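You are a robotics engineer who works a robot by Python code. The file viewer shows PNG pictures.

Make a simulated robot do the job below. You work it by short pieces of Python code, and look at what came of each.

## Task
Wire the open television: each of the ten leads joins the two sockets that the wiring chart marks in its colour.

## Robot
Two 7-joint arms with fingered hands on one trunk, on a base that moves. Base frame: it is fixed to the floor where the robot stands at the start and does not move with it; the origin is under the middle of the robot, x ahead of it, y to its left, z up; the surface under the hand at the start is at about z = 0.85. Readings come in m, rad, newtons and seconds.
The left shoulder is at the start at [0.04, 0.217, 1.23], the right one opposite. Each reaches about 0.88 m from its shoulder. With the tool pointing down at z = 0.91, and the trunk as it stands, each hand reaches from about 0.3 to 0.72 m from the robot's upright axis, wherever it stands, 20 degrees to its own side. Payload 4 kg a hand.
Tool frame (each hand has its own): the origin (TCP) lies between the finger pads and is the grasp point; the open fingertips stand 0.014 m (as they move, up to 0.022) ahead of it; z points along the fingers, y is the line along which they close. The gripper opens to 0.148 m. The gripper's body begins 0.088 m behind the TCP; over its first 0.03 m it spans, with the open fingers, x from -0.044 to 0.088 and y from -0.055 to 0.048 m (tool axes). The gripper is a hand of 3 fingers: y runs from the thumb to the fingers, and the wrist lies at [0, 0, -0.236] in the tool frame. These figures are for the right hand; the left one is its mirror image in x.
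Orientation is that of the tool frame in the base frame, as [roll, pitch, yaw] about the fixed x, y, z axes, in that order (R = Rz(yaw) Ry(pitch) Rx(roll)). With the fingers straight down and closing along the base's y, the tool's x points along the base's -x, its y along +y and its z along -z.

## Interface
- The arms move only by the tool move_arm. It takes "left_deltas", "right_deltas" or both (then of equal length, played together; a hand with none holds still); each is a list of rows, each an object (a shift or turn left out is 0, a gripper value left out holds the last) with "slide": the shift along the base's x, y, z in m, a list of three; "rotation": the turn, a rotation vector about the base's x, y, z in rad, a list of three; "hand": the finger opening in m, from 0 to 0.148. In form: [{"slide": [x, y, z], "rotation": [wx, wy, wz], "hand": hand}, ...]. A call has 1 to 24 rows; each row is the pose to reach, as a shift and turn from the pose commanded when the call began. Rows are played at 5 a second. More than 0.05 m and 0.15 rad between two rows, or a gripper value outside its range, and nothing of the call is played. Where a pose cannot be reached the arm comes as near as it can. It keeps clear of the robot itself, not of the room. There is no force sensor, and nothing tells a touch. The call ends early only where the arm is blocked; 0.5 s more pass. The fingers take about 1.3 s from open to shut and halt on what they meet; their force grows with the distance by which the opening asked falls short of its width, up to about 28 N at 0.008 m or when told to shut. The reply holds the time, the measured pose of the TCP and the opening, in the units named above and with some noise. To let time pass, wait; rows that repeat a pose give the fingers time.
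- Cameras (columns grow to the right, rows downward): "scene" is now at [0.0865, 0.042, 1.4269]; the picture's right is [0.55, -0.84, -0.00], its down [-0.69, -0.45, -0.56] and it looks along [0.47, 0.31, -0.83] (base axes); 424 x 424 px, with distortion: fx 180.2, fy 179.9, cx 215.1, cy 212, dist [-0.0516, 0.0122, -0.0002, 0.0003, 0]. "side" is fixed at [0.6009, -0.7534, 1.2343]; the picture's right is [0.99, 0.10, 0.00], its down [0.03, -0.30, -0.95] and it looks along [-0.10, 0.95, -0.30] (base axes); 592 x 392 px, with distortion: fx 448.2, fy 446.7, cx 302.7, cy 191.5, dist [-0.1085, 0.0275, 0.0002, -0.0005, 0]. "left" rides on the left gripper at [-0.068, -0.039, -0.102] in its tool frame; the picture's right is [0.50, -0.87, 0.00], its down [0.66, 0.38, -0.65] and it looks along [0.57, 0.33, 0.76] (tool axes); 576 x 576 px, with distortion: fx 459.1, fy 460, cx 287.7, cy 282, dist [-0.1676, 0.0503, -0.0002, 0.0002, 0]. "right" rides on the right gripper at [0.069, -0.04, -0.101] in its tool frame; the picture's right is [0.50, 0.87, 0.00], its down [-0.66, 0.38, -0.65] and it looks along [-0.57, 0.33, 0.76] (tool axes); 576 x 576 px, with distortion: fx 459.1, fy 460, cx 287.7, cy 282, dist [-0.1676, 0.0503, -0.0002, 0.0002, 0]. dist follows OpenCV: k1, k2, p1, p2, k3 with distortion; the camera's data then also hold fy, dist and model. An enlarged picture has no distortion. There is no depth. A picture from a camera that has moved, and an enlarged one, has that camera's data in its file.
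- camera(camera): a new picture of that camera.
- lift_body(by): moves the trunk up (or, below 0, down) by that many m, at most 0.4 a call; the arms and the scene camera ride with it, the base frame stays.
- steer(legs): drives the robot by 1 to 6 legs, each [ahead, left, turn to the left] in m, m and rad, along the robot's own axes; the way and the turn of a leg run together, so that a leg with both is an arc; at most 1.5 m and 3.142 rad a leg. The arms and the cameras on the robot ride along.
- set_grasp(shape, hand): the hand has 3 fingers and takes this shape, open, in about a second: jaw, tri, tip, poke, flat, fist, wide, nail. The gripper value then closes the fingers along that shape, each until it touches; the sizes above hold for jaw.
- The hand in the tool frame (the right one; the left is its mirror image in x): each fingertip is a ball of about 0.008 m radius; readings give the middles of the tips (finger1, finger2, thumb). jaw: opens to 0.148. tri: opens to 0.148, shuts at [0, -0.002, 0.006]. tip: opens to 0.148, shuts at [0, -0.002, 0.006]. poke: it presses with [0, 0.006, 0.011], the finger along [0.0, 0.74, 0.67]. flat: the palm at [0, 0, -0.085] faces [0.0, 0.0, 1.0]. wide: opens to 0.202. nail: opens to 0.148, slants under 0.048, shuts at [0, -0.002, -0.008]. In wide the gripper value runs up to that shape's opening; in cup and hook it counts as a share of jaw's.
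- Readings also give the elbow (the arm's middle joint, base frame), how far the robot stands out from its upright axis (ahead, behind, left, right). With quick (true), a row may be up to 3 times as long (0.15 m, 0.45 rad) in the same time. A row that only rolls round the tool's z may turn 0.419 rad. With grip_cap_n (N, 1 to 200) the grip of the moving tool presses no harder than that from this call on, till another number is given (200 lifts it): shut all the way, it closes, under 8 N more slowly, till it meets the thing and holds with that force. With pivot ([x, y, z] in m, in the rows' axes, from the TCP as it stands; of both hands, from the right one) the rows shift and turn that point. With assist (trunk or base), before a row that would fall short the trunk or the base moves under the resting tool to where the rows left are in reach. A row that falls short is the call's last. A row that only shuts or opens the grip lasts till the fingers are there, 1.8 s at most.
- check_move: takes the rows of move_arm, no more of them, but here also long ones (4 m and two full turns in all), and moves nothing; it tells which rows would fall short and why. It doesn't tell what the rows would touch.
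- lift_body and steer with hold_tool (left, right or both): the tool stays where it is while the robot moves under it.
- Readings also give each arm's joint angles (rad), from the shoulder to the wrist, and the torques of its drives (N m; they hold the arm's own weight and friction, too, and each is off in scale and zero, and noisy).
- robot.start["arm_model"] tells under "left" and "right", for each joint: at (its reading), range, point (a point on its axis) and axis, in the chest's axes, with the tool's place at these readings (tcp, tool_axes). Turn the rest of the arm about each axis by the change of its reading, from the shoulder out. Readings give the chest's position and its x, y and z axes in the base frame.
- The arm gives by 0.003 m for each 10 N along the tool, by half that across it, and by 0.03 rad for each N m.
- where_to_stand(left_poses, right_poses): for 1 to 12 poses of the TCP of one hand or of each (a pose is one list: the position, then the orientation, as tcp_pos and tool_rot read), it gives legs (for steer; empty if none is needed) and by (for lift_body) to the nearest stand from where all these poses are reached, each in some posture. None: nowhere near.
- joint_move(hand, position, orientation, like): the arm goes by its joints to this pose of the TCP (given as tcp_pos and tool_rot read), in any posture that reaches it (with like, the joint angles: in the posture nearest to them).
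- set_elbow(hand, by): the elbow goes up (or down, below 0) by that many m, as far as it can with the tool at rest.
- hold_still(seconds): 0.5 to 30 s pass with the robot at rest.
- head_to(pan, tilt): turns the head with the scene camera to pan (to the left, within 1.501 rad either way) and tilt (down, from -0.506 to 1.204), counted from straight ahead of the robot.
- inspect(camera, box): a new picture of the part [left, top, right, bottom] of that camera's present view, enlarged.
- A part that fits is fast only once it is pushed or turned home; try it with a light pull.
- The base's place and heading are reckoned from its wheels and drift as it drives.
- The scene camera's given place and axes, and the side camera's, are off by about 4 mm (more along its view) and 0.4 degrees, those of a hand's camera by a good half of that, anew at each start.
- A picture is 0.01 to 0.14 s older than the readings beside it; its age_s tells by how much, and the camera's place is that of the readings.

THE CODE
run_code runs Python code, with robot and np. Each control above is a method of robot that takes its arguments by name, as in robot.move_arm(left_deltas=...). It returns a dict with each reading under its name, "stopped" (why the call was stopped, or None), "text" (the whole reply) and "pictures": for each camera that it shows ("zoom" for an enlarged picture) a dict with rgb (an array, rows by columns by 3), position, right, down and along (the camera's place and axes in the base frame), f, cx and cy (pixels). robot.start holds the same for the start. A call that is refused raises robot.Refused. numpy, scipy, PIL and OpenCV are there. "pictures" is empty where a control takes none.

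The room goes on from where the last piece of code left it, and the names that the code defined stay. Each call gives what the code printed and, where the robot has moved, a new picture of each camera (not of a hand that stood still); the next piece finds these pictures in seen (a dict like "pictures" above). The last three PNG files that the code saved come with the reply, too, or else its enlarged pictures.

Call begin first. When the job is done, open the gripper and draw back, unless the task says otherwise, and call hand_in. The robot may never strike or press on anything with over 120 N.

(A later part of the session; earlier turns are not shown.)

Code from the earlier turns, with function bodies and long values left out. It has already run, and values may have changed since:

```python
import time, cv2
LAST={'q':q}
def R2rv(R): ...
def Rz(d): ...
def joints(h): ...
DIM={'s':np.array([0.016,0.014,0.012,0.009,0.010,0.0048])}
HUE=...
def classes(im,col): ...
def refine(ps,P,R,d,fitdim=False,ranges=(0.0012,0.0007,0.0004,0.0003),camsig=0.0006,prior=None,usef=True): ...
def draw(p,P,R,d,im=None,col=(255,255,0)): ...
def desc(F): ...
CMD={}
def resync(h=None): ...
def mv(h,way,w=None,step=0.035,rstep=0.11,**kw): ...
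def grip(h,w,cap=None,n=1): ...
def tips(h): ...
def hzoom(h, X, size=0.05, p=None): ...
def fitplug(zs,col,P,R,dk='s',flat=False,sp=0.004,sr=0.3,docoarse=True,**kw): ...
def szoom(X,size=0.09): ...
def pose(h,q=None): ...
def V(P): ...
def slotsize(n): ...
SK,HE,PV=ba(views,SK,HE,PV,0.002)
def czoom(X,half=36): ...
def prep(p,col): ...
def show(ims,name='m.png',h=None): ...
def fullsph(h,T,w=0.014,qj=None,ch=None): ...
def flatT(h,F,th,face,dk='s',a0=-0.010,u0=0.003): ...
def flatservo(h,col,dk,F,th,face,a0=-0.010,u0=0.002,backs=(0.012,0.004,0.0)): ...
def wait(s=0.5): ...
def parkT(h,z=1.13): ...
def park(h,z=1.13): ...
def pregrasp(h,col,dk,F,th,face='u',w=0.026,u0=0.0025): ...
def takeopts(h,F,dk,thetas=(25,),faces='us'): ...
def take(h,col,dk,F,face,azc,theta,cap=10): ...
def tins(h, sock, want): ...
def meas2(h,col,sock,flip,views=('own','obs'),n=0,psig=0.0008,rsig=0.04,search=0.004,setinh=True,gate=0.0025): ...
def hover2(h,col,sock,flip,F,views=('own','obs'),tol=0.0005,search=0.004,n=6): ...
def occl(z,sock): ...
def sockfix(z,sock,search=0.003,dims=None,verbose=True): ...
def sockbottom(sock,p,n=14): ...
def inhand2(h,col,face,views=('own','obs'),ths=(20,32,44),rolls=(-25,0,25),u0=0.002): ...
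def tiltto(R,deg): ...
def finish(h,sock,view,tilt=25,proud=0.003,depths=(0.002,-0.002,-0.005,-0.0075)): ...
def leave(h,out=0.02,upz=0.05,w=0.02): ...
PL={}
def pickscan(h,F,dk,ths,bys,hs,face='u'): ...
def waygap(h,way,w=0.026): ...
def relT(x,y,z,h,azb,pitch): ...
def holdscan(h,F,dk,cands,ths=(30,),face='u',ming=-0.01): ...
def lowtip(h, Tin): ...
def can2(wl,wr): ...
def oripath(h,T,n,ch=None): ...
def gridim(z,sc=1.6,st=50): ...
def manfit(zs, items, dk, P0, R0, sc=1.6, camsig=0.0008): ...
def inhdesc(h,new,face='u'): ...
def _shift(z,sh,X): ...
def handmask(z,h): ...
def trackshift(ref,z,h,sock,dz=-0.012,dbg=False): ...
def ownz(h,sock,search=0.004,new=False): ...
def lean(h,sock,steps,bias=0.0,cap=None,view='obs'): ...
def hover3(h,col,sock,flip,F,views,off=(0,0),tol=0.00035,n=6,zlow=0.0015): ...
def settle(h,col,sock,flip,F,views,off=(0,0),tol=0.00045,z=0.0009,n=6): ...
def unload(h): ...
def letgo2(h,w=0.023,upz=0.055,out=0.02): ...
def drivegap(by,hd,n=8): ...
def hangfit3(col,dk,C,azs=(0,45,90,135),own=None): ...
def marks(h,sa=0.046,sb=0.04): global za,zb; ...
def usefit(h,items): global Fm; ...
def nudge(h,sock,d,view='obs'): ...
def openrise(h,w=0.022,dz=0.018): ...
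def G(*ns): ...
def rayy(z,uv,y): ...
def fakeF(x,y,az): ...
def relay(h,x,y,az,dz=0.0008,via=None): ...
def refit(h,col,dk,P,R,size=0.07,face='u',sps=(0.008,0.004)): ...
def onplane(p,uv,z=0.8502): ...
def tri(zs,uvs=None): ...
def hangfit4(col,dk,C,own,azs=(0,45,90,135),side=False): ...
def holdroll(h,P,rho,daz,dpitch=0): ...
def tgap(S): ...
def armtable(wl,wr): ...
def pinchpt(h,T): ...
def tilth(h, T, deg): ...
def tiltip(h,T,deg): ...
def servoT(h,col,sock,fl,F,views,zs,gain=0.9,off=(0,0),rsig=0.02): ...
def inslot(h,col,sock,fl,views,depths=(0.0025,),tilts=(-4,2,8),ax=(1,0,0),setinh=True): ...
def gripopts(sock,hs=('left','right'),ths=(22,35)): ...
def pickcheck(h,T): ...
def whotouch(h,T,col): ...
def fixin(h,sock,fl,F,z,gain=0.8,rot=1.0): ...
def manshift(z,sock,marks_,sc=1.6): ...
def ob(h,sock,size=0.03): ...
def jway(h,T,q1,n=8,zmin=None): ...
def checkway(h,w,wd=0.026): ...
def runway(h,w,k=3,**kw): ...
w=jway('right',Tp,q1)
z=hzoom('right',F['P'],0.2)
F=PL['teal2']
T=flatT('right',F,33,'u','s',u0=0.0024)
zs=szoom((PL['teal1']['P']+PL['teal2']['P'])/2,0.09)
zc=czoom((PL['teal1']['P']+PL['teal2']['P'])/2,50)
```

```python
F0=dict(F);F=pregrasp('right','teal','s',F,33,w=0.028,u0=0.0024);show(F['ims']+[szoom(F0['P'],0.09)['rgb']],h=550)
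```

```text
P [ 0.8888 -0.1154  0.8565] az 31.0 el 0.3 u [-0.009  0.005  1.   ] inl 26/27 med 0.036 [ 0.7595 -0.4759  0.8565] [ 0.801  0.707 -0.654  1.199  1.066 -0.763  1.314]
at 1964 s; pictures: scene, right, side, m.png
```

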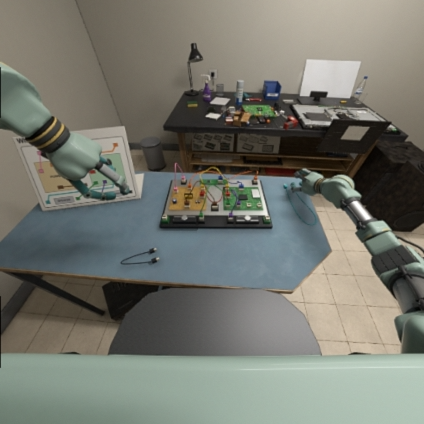

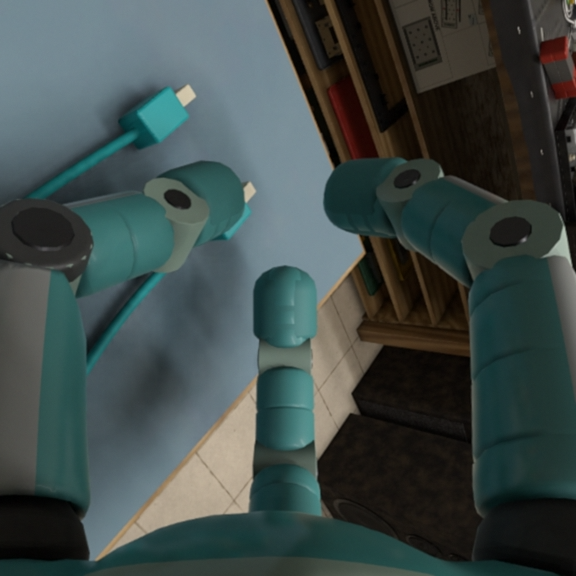

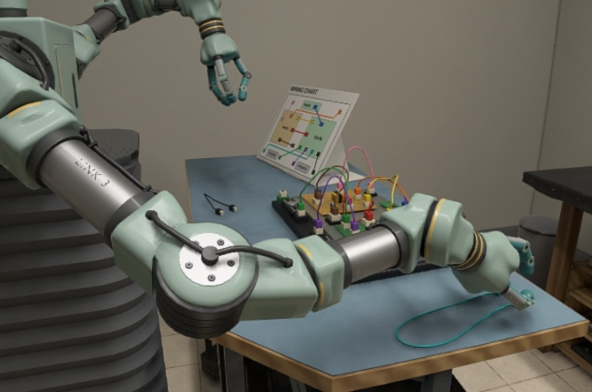

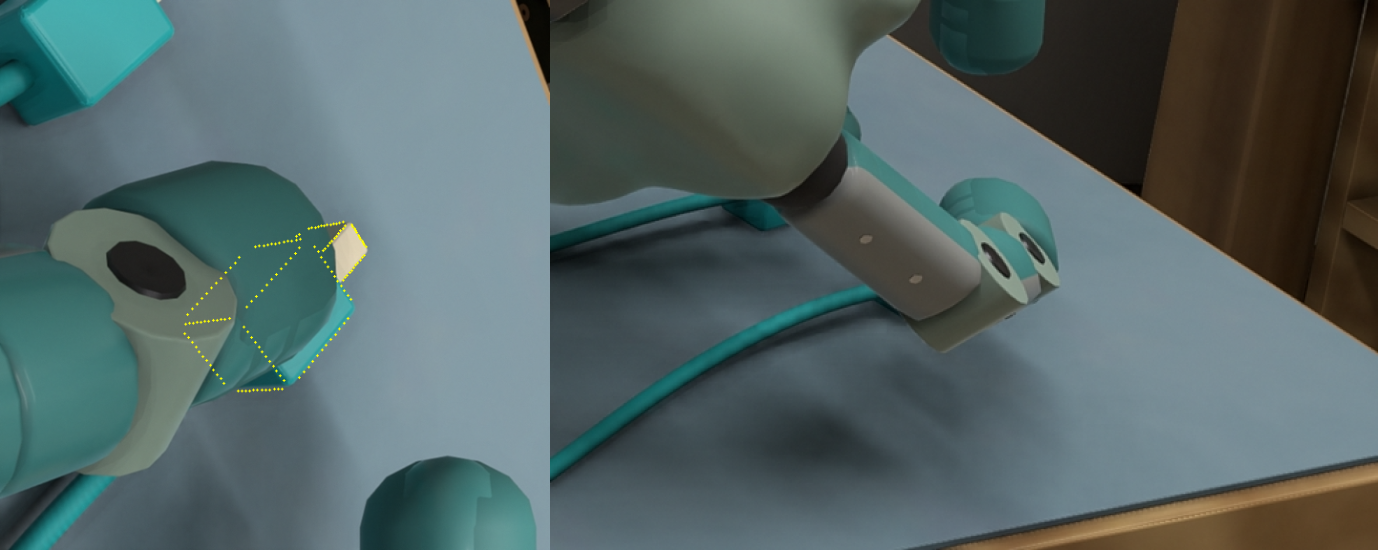

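```python
F1=dict(F);F=flatservo('right','teal','s',F,33,'u',a0=-0.012,u0=0.0024);print(F['ok']);show(F['ims'][-3:]+[szoom(F['P'],0.06)['rgb']],h=420)
```

```text
P [ 0.8872 -0.116   0.8566] az 27.7 el -1.1 u [0.015 0.013 1.   ] inl 39/41 med 0.031 [  4.7   3.6 -17. ]
P [ 0.8874 -0.1143  0.8563] az 27.8 el -1.9 u [0.027 0.018 0.999] inl 39/42 med 0.040 [ 1.1 -1.1 -7.1]
P [ 0.8882 -0.1164  0.8559] az 26.4 el -3.9 u [0.056 0.041 0.998] inl 22/29 med 0.067 [ 2.1  3.4 -2.8]
False
at 1969 s; pictures: scene, right, side, m.png
```

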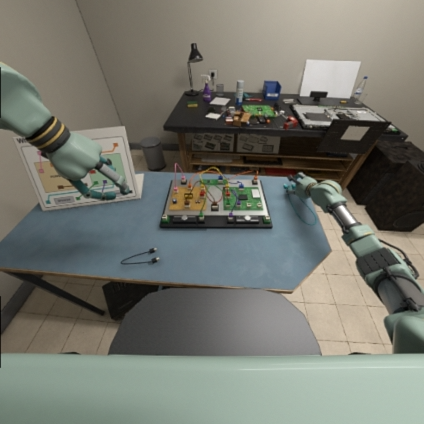

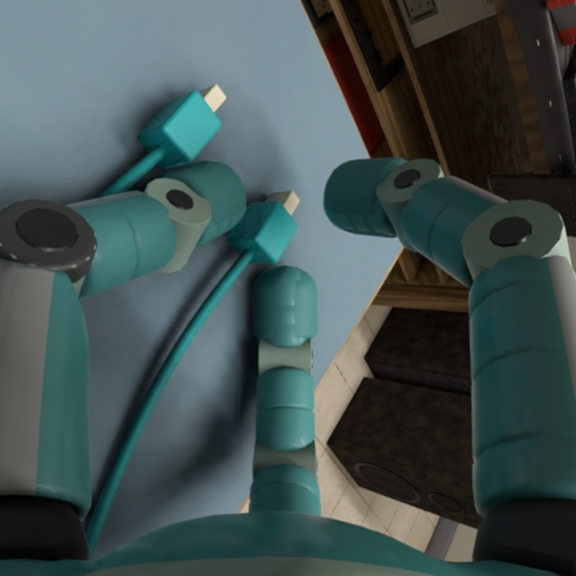

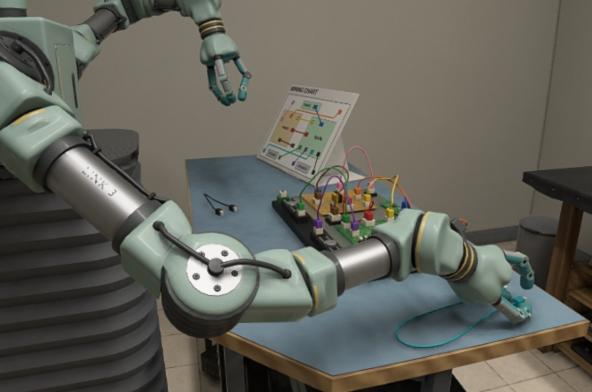

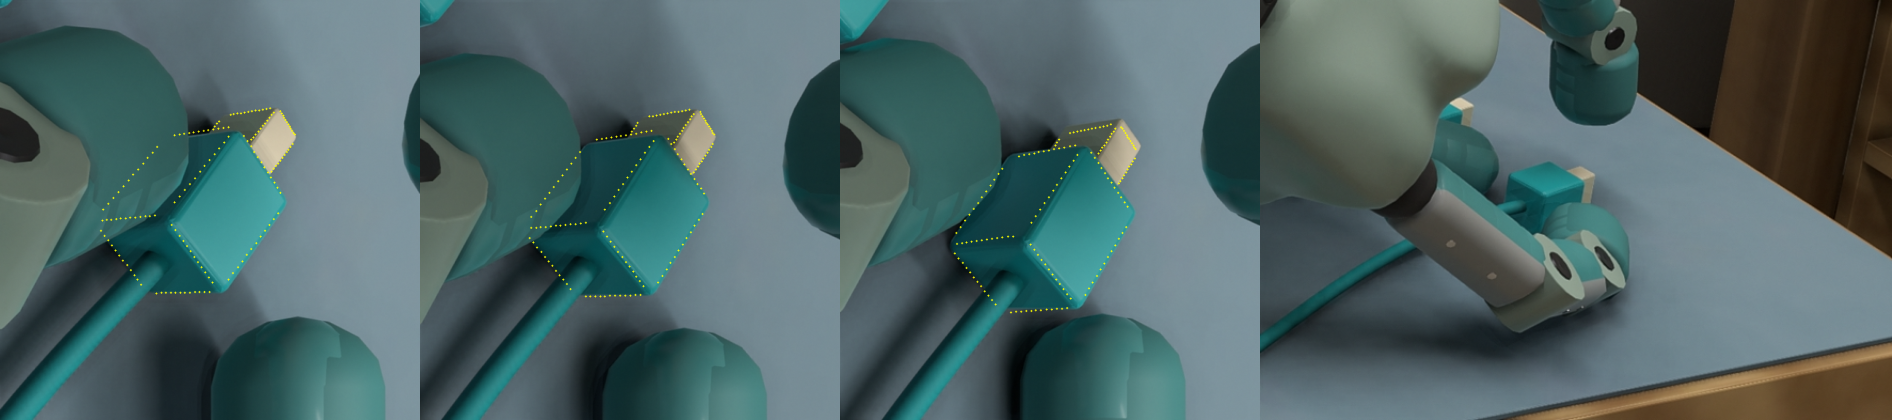

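```python
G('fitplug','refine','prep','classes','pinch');print(DIM)
z=hzoom('right',F['P']-0.005*F['R'][:,0],0.04);prep(z,'teal')
z0=0.8567;pr=lambda P,R:np.r_[(P[2]-z0)/0.0005,R[2,0]/0.03,R[2,2]/0.05]
c=[]
for az in(24,28,32):
  for dx in(-0.001,0.001):
    R=Rz(az)@np.array([[1,0,0],[0,0,-1],[0,1,0.]]);P=np.array([0.8875+dx,-0.1152,z0])
    c.append(refine([z],P,R,DIM['s'],ranges=(0.002,0.0012,0.0007,0.0004,0.0003),camsig=1e-5,prior=pr))
for f in c:print(desc(f))
F2=max(c,key=lambda f:f['inl']);show([draw(z,F2['P'],F2['R'],DIM['s']),z['rgb']],h=700)
```

```text
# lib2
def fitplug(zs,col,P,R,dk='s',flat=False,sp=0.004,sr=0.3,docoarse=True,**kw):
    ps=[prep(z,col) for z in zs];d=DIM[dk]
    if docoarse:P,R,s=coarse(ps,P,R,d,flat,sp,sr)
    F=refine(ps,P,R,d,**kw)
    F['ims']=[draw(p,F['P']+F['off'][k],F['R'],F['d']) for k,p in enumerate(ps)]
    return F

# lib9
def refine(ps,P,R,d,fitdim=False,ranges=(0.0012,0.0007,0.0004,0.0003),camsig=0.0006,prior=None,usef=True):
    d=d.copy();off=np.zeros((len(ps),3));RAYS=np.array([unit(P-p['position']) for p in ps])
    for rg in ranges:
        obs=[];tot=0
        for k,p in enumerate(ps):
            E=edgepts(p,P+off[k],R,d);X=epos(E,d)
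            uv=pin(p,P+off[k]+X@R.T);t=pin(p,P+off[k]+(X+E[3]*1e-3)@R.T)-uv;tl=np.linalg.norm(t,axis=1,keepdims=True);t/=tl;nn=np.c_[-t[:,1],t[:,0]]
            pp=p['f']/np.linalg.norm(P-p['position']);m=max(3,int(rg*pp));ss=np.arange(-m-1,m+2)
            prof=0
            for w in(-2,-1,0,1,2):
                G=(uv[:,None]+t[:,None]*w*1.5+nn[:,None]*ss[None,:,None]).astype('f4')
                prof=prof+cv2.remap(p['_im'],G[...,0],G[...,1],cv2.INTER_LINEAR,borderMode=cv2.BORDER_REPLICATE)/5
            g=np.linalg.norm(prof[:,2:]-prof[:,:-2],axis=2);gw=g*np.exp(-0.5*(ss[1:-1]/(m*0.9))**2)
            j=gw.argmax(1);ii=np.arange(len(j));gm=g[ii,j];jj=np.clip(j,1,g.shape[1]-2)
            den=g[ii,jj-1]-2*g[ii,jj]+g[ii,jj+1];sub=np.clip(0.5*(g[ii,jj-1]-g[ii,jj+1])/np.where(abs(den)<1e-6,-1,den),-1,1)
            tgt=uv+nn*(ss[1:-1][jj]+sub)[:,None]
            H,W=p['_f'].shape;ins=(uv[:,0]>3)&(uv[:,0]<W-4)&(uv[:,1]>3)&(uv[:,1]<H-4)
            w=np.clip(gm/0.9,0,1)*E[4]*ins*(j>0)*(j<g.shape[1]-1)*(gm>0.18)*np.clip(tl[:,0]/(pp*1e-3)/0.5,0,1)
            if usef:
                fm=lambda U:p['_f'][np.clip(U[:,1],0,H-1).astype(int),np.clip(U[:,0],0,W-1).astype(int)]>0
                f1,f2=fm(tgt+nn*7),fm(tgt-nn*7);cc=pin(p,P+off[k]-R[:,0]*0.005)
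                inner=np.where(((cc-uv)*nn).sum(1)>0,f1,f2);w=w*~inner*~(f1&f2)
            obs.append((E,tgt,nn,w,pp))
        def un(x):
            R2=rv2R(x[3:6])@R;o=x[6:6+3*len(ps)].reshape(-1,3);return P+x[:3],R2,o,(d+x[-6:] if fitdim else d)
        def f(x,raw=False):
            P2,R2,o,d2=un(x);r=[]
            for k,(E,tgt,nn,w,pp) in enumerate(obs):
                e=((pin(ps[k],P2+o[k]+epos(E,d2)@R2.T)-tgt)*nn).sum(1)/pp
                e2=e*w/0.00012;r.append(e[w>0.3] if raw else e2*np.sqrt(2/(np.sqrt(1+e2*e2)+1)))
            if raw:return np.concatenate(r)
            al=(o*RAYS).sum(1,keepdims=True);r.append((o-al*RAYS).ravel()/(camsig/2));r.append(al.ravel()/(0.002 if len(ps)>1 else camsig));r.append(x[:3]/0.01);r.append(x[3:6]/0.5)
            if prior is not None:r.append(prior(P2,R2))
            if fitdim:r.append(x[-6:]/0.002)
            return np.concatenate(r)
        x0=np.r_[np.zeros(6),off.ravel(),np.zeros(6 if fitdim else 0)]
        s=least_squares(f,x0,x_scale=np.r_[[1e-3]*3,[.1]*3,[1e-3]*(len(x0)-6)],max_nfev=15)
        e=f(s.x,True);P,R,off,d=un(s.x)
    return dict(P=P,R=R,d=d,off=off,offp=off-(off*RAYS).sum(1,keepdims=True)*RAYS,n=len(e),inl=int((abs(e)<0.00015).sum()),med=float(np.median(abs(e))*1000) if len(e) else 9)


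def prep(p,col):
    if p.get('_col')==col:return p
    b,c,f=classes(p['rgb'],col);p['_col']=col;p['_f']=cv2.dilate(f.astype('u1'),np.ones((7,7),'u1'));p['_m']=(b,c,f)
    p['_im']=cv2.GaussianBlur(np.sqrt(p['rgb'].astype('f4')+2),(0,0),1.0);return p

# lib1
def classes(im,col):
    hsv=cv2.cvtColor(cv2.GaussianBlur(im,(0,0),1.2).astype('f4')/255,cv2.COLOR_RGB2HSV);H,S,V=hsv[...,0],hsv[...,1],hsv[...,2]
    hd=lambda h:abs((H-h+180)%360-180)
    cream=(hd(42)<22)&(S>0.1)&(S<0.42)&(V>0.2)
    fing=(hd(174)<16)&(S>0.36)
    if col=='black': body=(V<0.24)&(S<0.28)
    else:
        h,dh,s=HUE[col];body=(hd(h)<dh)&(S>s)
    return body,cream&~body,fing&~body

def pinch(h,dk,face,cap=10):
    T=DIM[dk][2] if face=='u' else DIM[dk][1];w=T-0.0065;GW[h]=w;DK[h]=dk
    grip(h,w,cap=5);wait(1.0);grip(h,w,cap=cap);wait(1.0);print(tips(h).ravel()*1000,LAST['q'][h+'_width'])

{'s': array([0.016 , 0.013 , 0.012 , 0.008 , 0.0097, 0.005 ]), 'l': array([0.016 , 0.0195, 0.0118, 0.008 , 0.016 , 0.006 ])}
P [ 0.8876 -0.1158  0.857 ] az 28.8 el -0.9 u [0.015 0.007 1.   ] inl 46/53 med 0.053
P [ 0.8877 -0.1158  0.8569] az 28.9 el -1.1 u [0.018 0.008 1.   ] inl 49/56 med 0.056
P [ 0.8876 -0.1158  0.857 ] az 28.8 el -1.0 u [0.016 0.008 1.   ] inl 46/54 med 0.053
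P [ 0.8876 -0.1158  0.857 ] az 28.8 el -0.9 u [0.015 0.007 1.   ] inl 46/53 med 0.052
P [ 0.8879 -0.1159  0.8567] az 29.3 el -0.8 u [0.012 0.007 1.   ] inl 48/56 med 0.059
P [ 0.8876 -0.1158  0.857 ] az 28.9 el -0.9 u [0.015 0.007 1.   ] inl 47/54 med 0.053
at 1969 s; pictures: m.png
```

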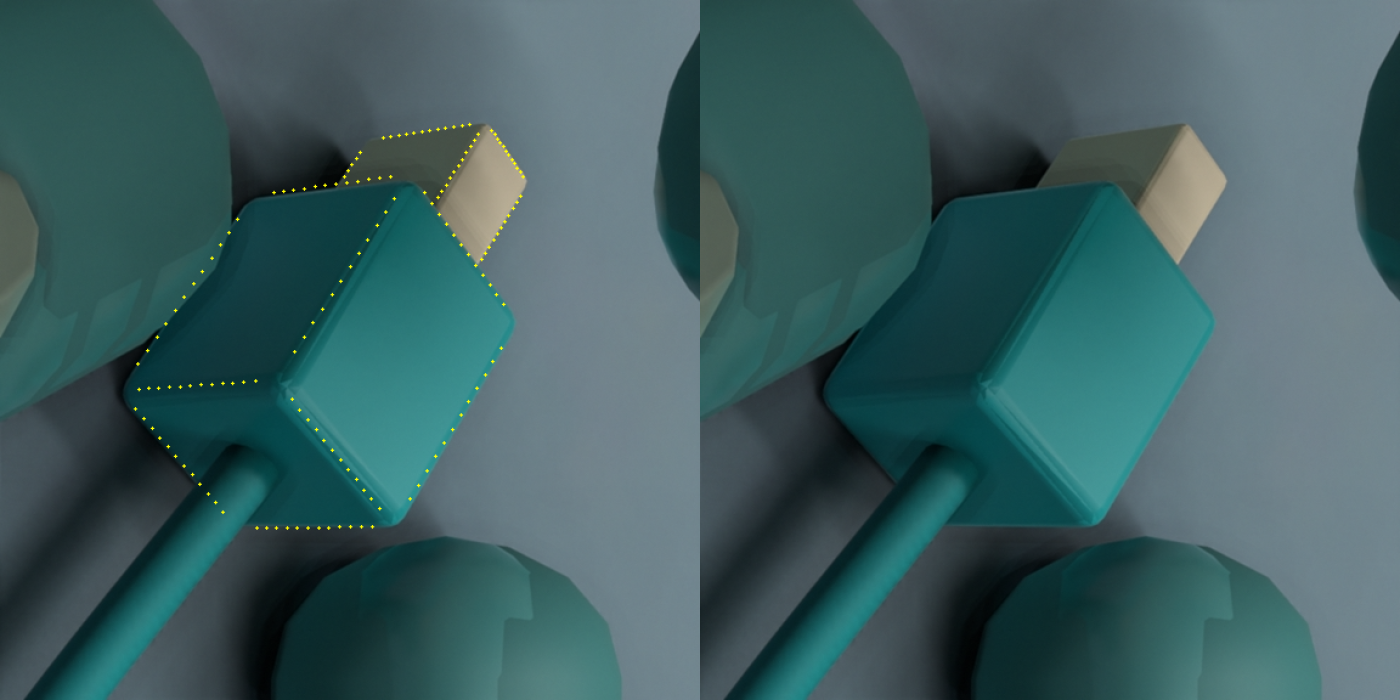

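```python
print(HUE['teal']);im=z['rgb'];print(im.shape);k=im.shape[0]/700
hsv=cv2.cvtColor(cv2.GaussianBlur(im,(0,0),1.2).astype('f4')/255,cv2.COLOR_RGB2HSV)
for n,(u,v) in dict(top=(400,350),top2=(420,430),top3=(400,240),side=(280,290),side2=(200,350),back=(290,470),back2=(190,430),cord=(150,570),f1=(130,150),f1b=(100,330),f1c=(30,380),th=(450,640),th2=(440,570),th3=(320,640),f2=(680,180),tab=(600,400),sh=(80,520)).items():print(n,hsv[int(v*k),int(u*k)].round(2))
b,c_,f=classes(im,'teal');show([np.dstack([b,c_,f]).astype('u1')*255,np.dstack([np.clip((hsv[...,0]-160)*8,0,255),hsv[...,1]*255,hsv[...,1]*0]).astype('u1')],h=500)
```

```text
(184, 9, 0.8)
(576, 576, 3)
top [180.     0.61   0.49]
top2 [180.72   0.57   0.57]
top3 [179.22   0.79   0.38]
side [184.     0.71   0.25]
side2 [186.38   0.77   0.24]
back [182.95   0.87   0.27]
back2 [185.26   0.83   0.27]
cord [182.35   0.8    0.25]
f1 [175.5    0.45   0.35]
f1b [176.4    0.53   0.37]
f1c [177.65   0.54   0.37]
th [177.21   0.46   0.36]
th2 [180.     0.49   0.27]
th3 [183.75   0.73   0.17]
f2 [182.     0.62   0.19]
tab [202.22   0.19   0.55]
sh [192.86   0.36   0.15]
at 1969 s; pictures: m.png
```

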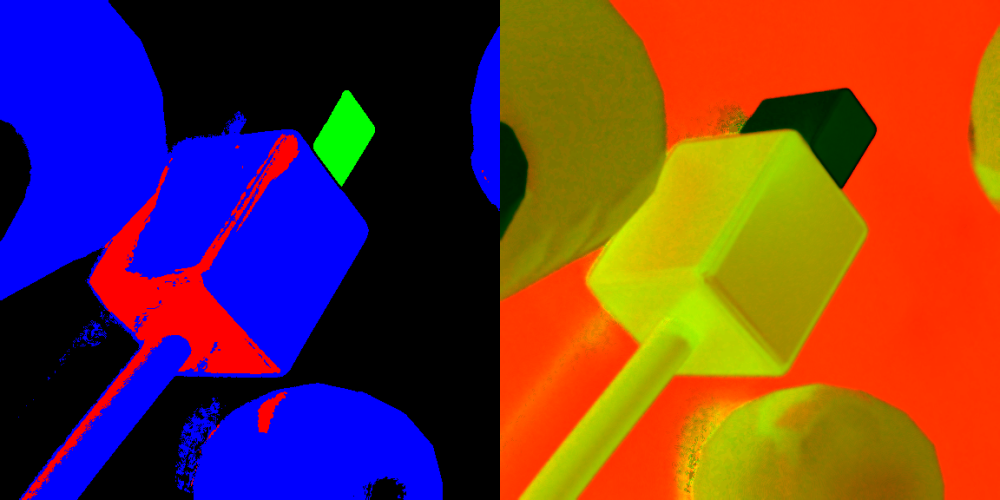

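```python
def classes(im,col):
    hsv=cv2.cvtColor(cv2.GaussianBlur(im,(0,0),1.2).astype('f4')/255,cv2.COLOR_RGB2HSV);H,S,V=hsv[...,0],hsv[...,1],hsv[...,2]
    hd=lambda h:abs((H-h+180)%360-180)
    cream=(hd(42)<22)&(S>0.1)&(S<0.42)&(V>0.2)
    fing=(hd(174)<16)&(S>0.36)
    if col=='black': body=(V<0.24)&(S<0.28)
    elif col=='teal':
        body=(hd(181)<10)&(S>np.interp(V,[0.15,0.22,0.3,0.4,0.5],[0.78,0.66,0.62,0.58,0.52]))
        body=cv2.morphologyEx(body.astype('u1'),cv2.MORPH_CLOSE,np.ones((5,5),'u1'))>0
        fing=cv2.morphologyEx((fing&~body).astype('u1'),cv2.MORPH_OPEN,np.ones((9,9),'u1'))>0
    else:
        h,dh,s=HUE[col];body=(hd(h)<dh)&(S>s)
    return body,cream&~body,fing&~body
z['_col']=None;prep(z,'teal')
c=[fitplug([z],'teal',F2['P'],F2['R'],'s',sp=s,sr=0.06,prior=pr,camsig=1e-5) for s in(0.002,0.001)]+[refine([z],F2['P'],F2['R'],DIM['s'],prior=pr,camsig=1e-5),refine([z],F2['P'],F2['R'],DIM['s'],prior=pr,camsig=1e-5,fitdim=True)]
for f in c:print(desc(f),f['d']*1000)
F=max(c[:3],key=lambda f:f['inl']);T=flatT('right',F,33,'u','s',-0.012,0.0024);print('err',(T[0]-pose('right')[0])*1000,np.degrees(R2rv(T[1]@pose('right')[1].T)))
show([np.dstack(z['_m']).astype('u1')*255,draw(z,F['P'],F['R'],DIM['s'])],h=600)
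```

```text
P [ 0.8883 -0.116   0.8563] az 30.1 el -1.0 u [ 0.021 -0.003  1.   ] inl 80/104 med 0.064 [16.  13.  12.   8.   9.7  5. ]
P [ 0.8883 -0.116   0.8563] az 30.1 el -1.0 u [ 0.021 -0.003  1.   ] inl 80/104 med 0.064 [16.  13.  12.   8.   9.7  5. ]
P [ 0.8883 -0.116   0.8564] az 30.1 el -1.0 u [ 0.021 -0.003  1.   ] inl 80/104 med 0.064 [16.  13.  12.   8.   9.7  5. ]
P [ 0.8878 -0.1159  0.8567] az 30.4 el 0.2 u [-0.004 -0.002  1.   ] inl 97/105 med 0.035 [15.7236 13.8721 11.7072  8.0058 10.0663  4.7781]
err [ 2.8679 -2.0201 -2.3058] [-0.1914  0.1897  2.5555]
at 1969 s; pictures: m.png
```

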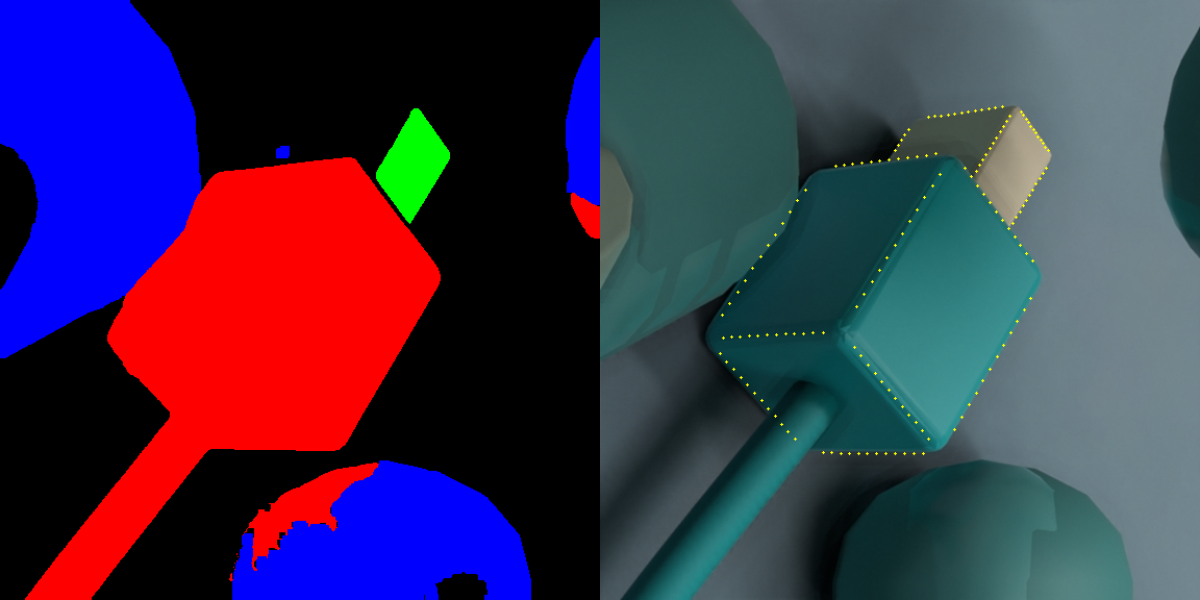

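```python
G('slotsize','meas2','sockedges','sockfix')
for k in SK:print(k,V(SK[k]).round(4),slotsize(k))
```

```text
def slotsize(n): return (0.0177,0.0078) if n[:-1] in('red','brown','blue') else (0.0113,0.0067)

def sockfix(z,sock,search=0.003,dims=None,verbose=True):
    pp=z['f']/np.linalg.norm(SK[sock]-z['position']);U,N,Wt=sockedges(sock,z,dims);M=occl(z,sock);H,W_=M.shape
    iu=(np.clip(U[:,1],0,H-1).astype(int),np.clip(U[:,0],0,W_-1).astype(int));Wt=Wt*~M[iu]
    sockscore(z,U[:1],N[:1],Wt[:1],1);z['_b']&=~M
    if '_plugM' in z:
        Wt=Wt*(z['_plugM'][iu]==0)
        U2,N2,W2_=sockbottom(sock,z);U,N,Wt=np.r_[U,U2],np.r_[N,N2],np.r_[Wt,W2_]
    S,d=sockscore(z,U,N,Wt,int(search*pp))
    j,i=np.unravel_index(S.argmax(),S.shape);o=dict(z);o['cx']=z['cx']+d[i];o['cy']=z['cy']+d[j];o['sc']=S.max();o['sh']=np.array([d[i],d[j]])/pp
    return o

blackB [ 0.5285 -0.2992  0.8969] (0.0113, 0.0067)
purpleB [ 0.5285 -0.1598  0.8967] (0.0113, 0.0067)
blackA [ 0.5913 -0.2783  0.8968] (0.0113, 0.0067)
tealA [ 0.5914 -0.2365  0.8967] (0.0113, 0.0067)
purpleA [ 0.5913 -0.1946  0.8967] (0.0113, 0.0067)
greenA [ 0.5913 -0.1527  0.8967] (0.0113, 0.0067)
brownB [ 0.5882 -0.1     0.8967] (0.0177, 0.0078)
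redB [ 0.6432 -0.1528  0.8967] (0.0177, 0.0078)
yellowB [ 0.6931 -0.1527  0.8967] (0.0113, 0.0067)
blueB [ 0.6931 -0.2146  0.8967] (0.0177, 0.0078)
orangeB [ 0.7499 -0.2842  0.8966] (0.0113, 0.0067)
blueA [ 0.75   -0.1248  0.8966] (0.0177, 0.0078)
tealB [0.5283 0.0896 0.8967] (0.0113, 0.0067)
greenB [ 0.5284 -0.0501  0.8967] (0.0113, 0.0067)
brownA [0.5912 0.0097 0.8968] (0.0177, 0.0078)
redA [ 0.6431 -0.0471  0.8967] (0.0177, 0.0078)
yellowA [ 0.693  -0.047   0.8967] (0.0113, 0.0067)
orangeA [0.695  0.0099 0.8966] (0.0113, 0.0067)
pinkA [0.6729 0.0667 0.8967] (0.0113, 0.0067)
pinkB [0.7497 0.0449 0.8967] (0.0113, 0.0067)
at 1969 s; pictures: none, as the robot has not moved
```

```python
F=flatservo('right','teal','s',F,33,'u',a0=-0.012,u0=0.0024,backs=(0.0,));print(F['ok'],(flatT('right',F,33,'u','s',-0.012,0.0024)[0]-pose('right')[0])*1000);show(F['ims'][-3:]+[szoom(F['P'],0.06)['rgb']],h=420)
```

```text
P [ 0.8876 -0.1156  0.8562] az 30.0 el -1.1 u [0.02  0.003 1.   ] inl 83/103 med 0.063 [ 2.9 -2.  -2.3]
  err [-1.6 -2.3 -3.4]
P [ 0.8894 -0.1156  0.8565] az 30.0 el -0.9 u [ 0.02  -0.001  1.   ] inl 80/103 med 0.061 [-1.6 -2.3 -3.4]
  err [ 1.3 -1.4 -1.2]
right at [ 0.8772 -0.1197  0.8712] err mm [-1.3  4.7  5.9] deg [0.5 0.  0.4] w 0.0271
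P [ 0.8877 -0.1149  0.8554] az 29.7 el -1.2 u [0.022 0.005 1.   ] inl 80/99 med 0.060 [ 1.3 -1.4 -1.2]
True [-0.7313 -1.462  -3.2968]
at 1972 s; pictures: scene, side, m.png
```

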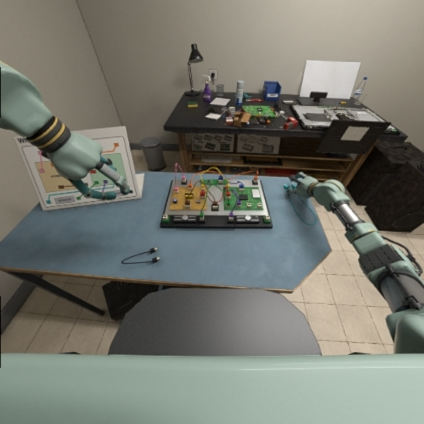

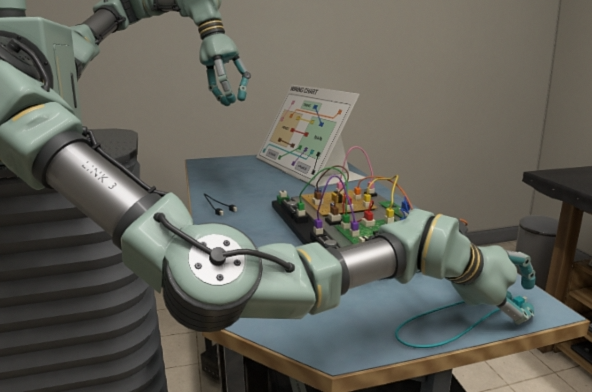

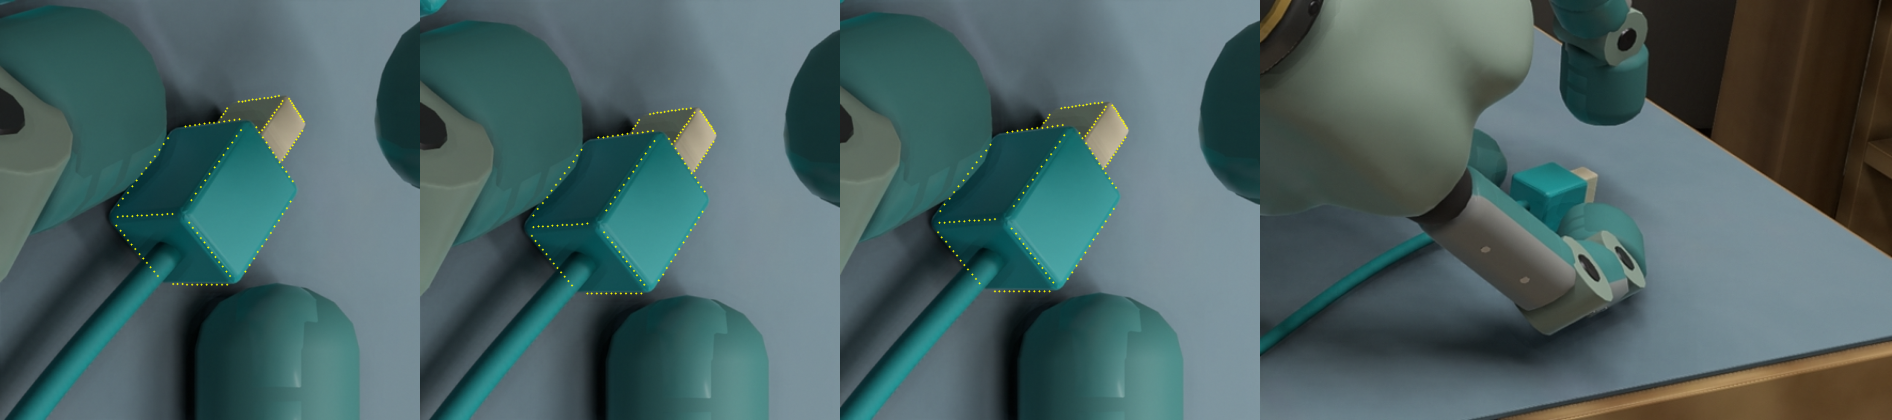

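```python
print((pose('right')[0]-CMD['right'][0])*1000)
mv('right',[(pose('right')[0]+[0,0,0.001],CMD['right'][1])],step=0.003,verbose=False,blend=0);wait(0.6)
print((pose('right')[0]-CMD['right'][0])*1000,pose('right')[0])
P,R=pose('right');print('tips world',[(P+R@t).round(4) for t in tips('right')])
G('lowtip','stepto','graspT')
A=fullsph('right',pose('right'),0.028,joints('right'));g=A[0][:,2]-A[1]-0.8502;print(np.argsort(g)[:8],np.sort(g)[:8].round(4),[V(p).round(3) for p in A[0][np.argsort(g)[:8]]])
show([szoom(P-[0.05,0.03,0],0.2)['rgb'],szoom(P,0.06)['rgb']],h=500)
```

```text
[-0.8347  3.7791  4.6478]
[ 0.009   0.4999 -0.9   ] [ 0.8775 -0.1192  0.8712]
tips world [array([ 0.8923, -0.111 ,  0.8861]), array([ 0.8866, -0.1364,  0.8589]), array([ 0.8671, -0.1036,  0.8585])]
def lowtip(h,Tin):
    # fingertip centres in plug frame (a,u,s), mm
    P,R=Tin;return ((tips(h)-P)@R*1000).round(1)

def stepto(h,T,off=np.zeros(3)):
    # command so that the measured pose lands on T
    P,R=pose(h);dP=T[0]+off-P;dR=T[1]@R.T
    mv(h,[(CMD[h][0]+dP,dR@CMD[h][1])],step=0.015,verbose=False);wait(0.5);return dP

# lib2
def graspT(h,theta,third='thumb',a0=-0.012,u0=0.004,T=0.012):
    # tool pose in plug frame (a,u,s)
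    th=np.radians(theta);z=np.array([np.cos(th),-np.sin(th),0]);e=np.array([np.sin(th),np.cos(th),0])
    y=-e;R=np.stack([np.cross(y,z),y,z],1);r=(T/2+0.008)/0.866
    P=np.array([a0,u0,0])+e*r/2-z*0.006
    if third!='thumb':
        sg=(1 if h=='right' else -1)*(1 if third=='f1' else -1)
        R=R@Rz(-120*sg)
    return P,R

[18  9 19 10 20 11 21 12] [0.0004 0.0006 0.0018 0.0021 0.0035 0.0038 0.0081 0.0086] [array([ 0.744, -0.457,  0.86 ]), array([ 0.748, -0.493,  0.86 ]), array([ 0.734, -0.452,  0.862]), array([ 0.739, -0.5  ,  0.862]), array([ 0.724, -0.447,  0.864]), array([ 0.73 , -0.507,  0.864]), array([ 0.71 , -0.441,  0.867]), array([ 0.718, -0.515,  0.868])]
at 1974 s; pictures: scene, side, m.png
```

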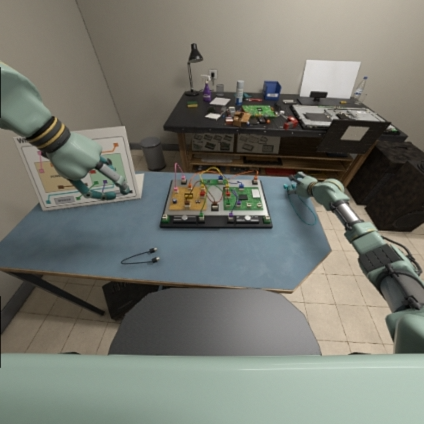

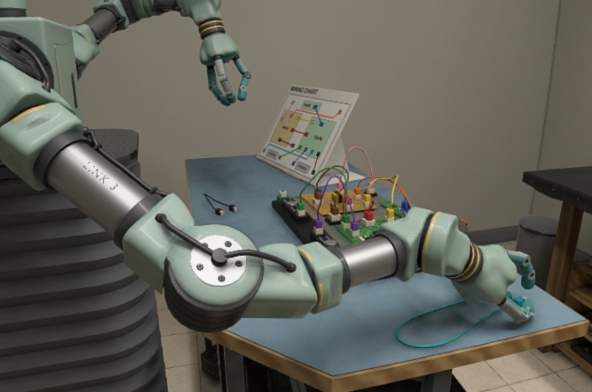

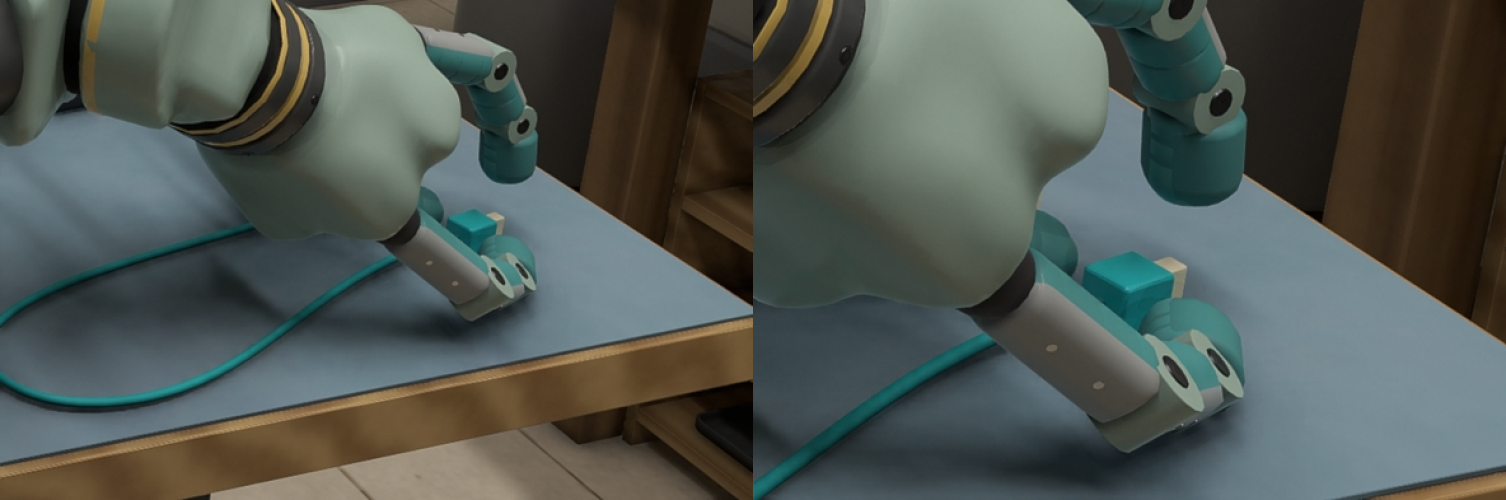

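```python
mv('right',[(CMD['right'][0]+[0.0003,-0.0008,0.0005],CMD['right'][1])],step=0.003,verbose=False,blend=0);wait(0.4)
grip('right',0.0205,cap=5);wait(1.0)
def flook(h,col,F,th,a0,u0,face='u',dk='s',z0=0.8569):
    pr=lambda P,R:np.r_[(P[2]-z0)/0.0005,R[2,0]/0.03,R[2,1 if face=='s' else 2]/0.05]
    z=hzoom(h,F['P']-0.005*F['R'][:,0],0.045)
    F=max([fitplug([z],col,F['P'],F['R'],dk,sp=s,sr=0.05,prior=pr,camsig=1e-5) for s in(0.002,0.001)],key=lambda f:f['inl'])
    T=flatT(h,F,th,face,dk,a0,u0);P,R=pose(h)
    print(desc(F),'err(a,u,s)',(F['R'].T@(T[0]-P)*1000).round(1),'rot',np.degrees(R2rv(T[1]@R.T)).round(1),'lag',((P-CMD[h][0])*1000).round(1),'tips z',[round((P+R@t)[2]*1000-850.2,1) for t in tips(h)])
    print('  tips in plug',(((P+tips(h)@R.T)-F['P'])@F['R']*1000).round(1).tolist())
    F['ims']=[draw(z,F['P'],F['R'],DIM[dk])];return F
F=flook('right','teal',F,33,-0.012,0.0024);show(F['ims']+[szoom(F['P'],0.06)['rgb']],h=500)
```

```text
P [ 0.8906 -0.1177  0.8569] az 26.6 el -1.1 u [ 0.029 -0.013  0.999] inl 47/63 med 0.082 err(a,u,s) [ 0.9 -1.   1. ] rot [ 0.9 -0.3 -3.4] lag [ 0.3 -2.4 -2.2] tips z [np.float64(30.5), np.float64(10.4), np.float64(11.7)]
  tips in plug [[-1.6, 23.7, -1.5], [-12.7, 3.8, 13.2], [-14.0, 4.4, -14.4]]
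at 1977 s; pictures: scene, right, side, m.png
```

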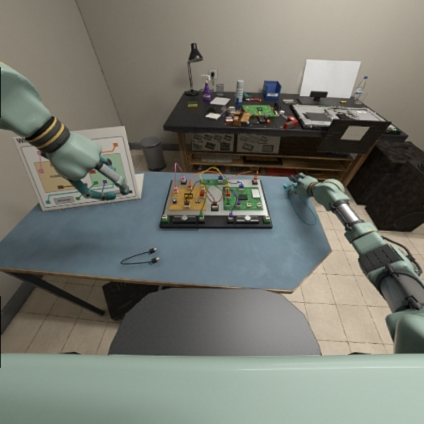

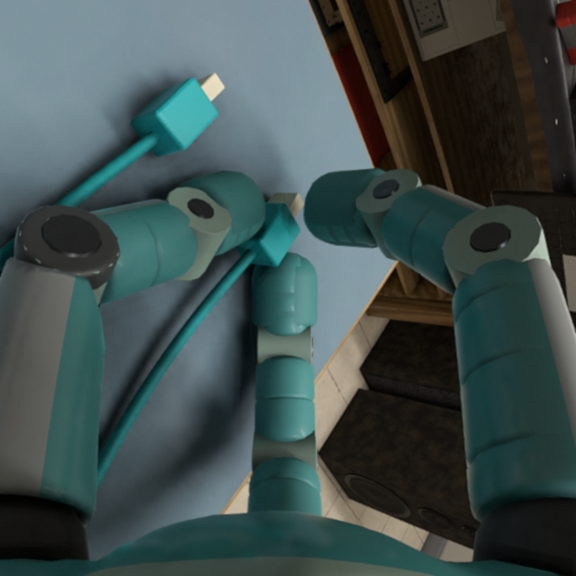

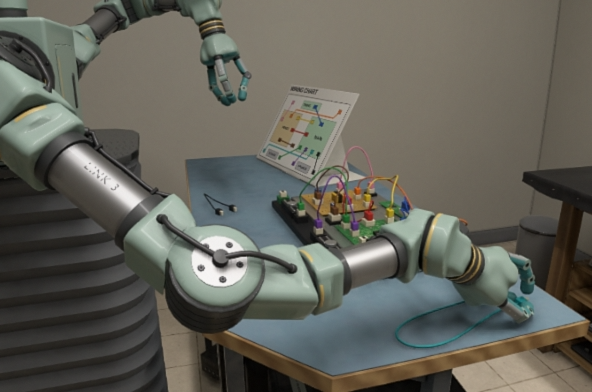

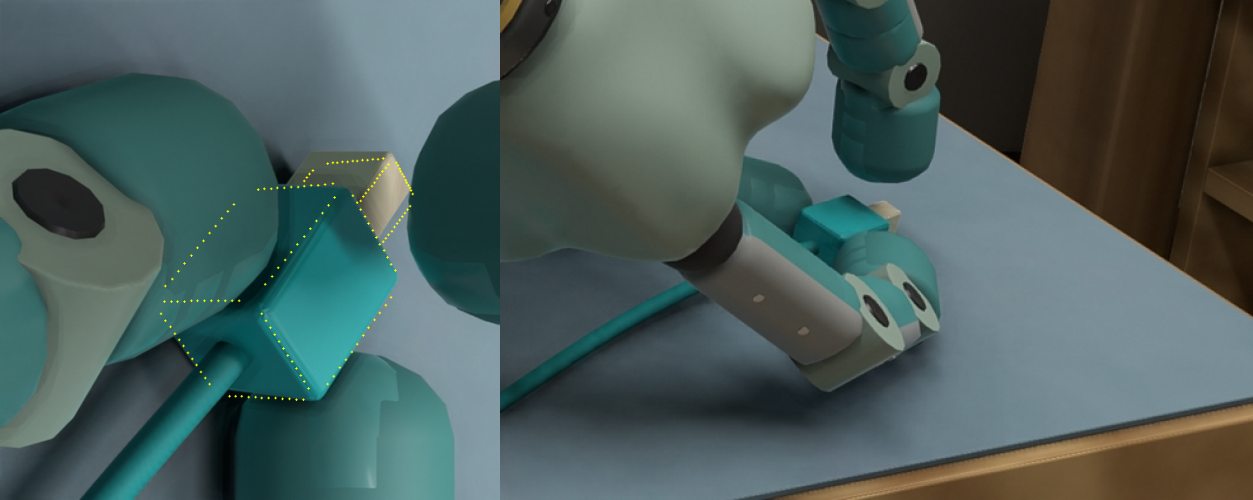

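```python
grip('right',0.0245,cap=5);wait(1.2)
F=flook('right','teal',F,33,-0.012,0.0024);print(LAST['q']['right_width']);show(F['ims']+[szoom(F['P'],0.06)['rgb']],h=500)
```

```text
P [ 0.8908 -0.1173  0.8558] az 30.8 el -1.1 u [0.021 0.002 1.   ] inl 86/100 med 0.064 err(a,u,s) [ 0.6 -2.2 -0.3] rot [ 0.8 -0.2  0.8] lag [ 1.9 -3.7 -2.2] tips z [np.float64(33.2), np.float64(9.2), np.float64(7.2)]
  tips in plug [[1.9, 27.7, 0.5], [-13.0, 3.5, 17.7], [-12.7, 1.2, -16.7]]
0.0237
at 1979 s; pictures: scene, right, side, m.png
```

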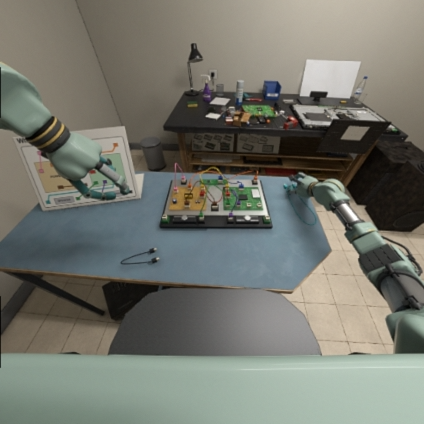

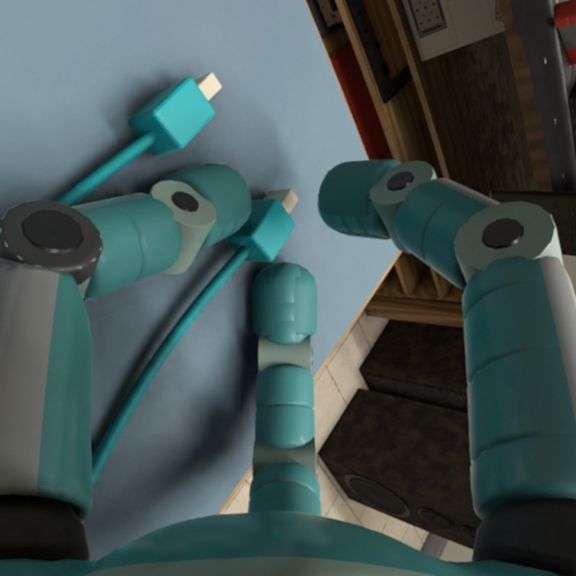

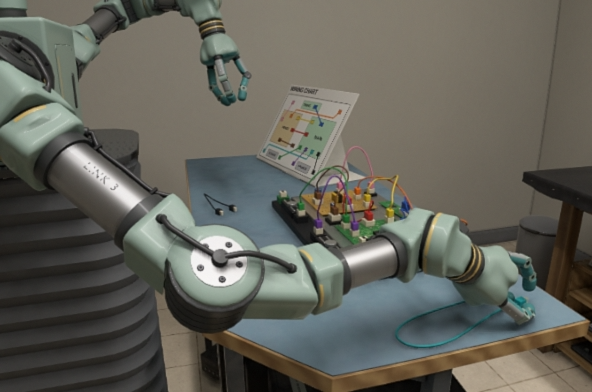

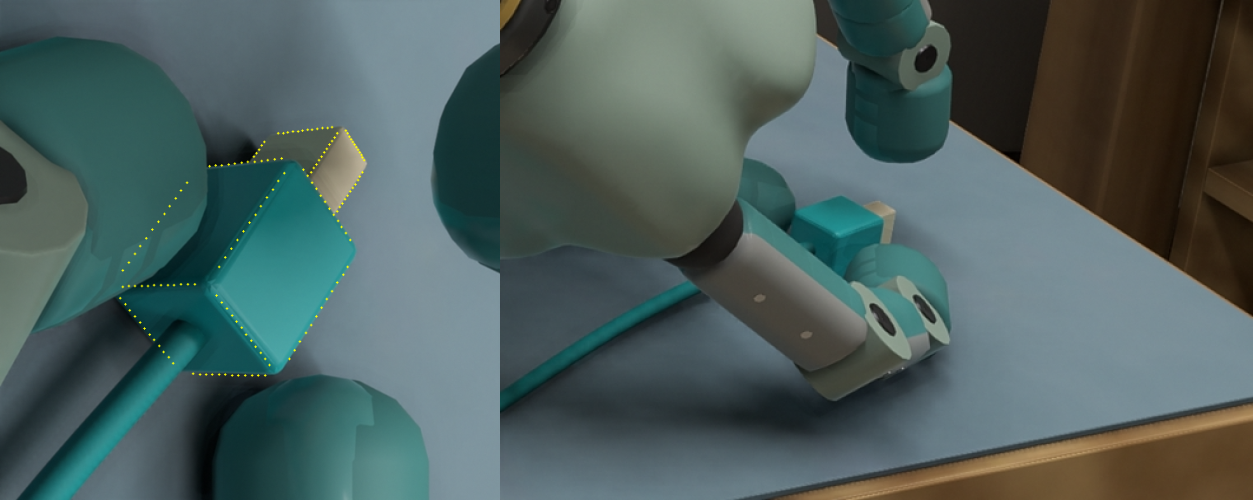

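```python
resync('right');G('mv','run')
mv('right',[(CMD['right'][0]+F['R']@np.array([0.0008,-0.0017,0]),CMD['right'][1])],step=0.003,verbose=False,blend=0);wait(0.5)
F=flook('right','teal',F,33,-0.012,0.0024);show(F['ims']+[szoom(F['P'],0.06)['rgb']],h=500)
```

```text
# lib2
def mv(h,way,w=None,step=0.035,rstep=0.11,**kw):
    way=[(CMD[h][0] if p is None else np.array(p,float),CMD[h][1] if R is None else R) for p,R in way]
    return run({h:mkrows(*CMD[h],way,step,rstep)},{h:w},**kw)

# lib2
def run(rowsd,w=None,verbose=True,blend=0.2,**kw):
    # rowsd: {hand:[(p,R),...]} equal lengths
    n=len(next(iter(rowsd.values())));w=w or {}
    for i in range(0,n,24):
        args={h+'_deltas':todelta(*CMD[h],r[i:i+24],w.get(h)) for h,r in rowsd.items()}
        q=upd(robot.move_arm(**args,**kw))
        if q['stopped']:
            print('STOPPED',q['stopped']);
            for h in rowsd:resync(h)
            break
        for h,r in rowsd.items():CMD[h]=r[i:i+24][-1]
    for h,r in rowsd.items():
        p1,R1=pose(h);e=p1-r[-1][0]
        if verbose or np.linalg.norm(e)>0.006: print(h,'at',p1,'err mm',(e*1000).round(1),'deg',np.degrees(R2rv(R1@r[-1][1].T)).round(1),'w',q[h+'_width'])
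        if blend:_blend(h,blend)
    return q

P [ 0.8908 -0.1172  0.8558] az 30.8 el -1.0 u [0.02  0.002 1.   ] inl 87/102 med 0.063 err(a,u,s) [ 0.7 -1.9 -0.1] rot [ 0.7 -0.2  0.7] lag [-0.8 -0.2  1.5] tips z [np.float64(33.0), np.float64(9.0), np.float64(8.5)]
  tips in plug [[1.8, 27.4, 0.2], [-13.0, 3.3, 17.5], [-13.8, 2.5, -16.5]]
at 1980 s; pictures: scene, side, m.png
```

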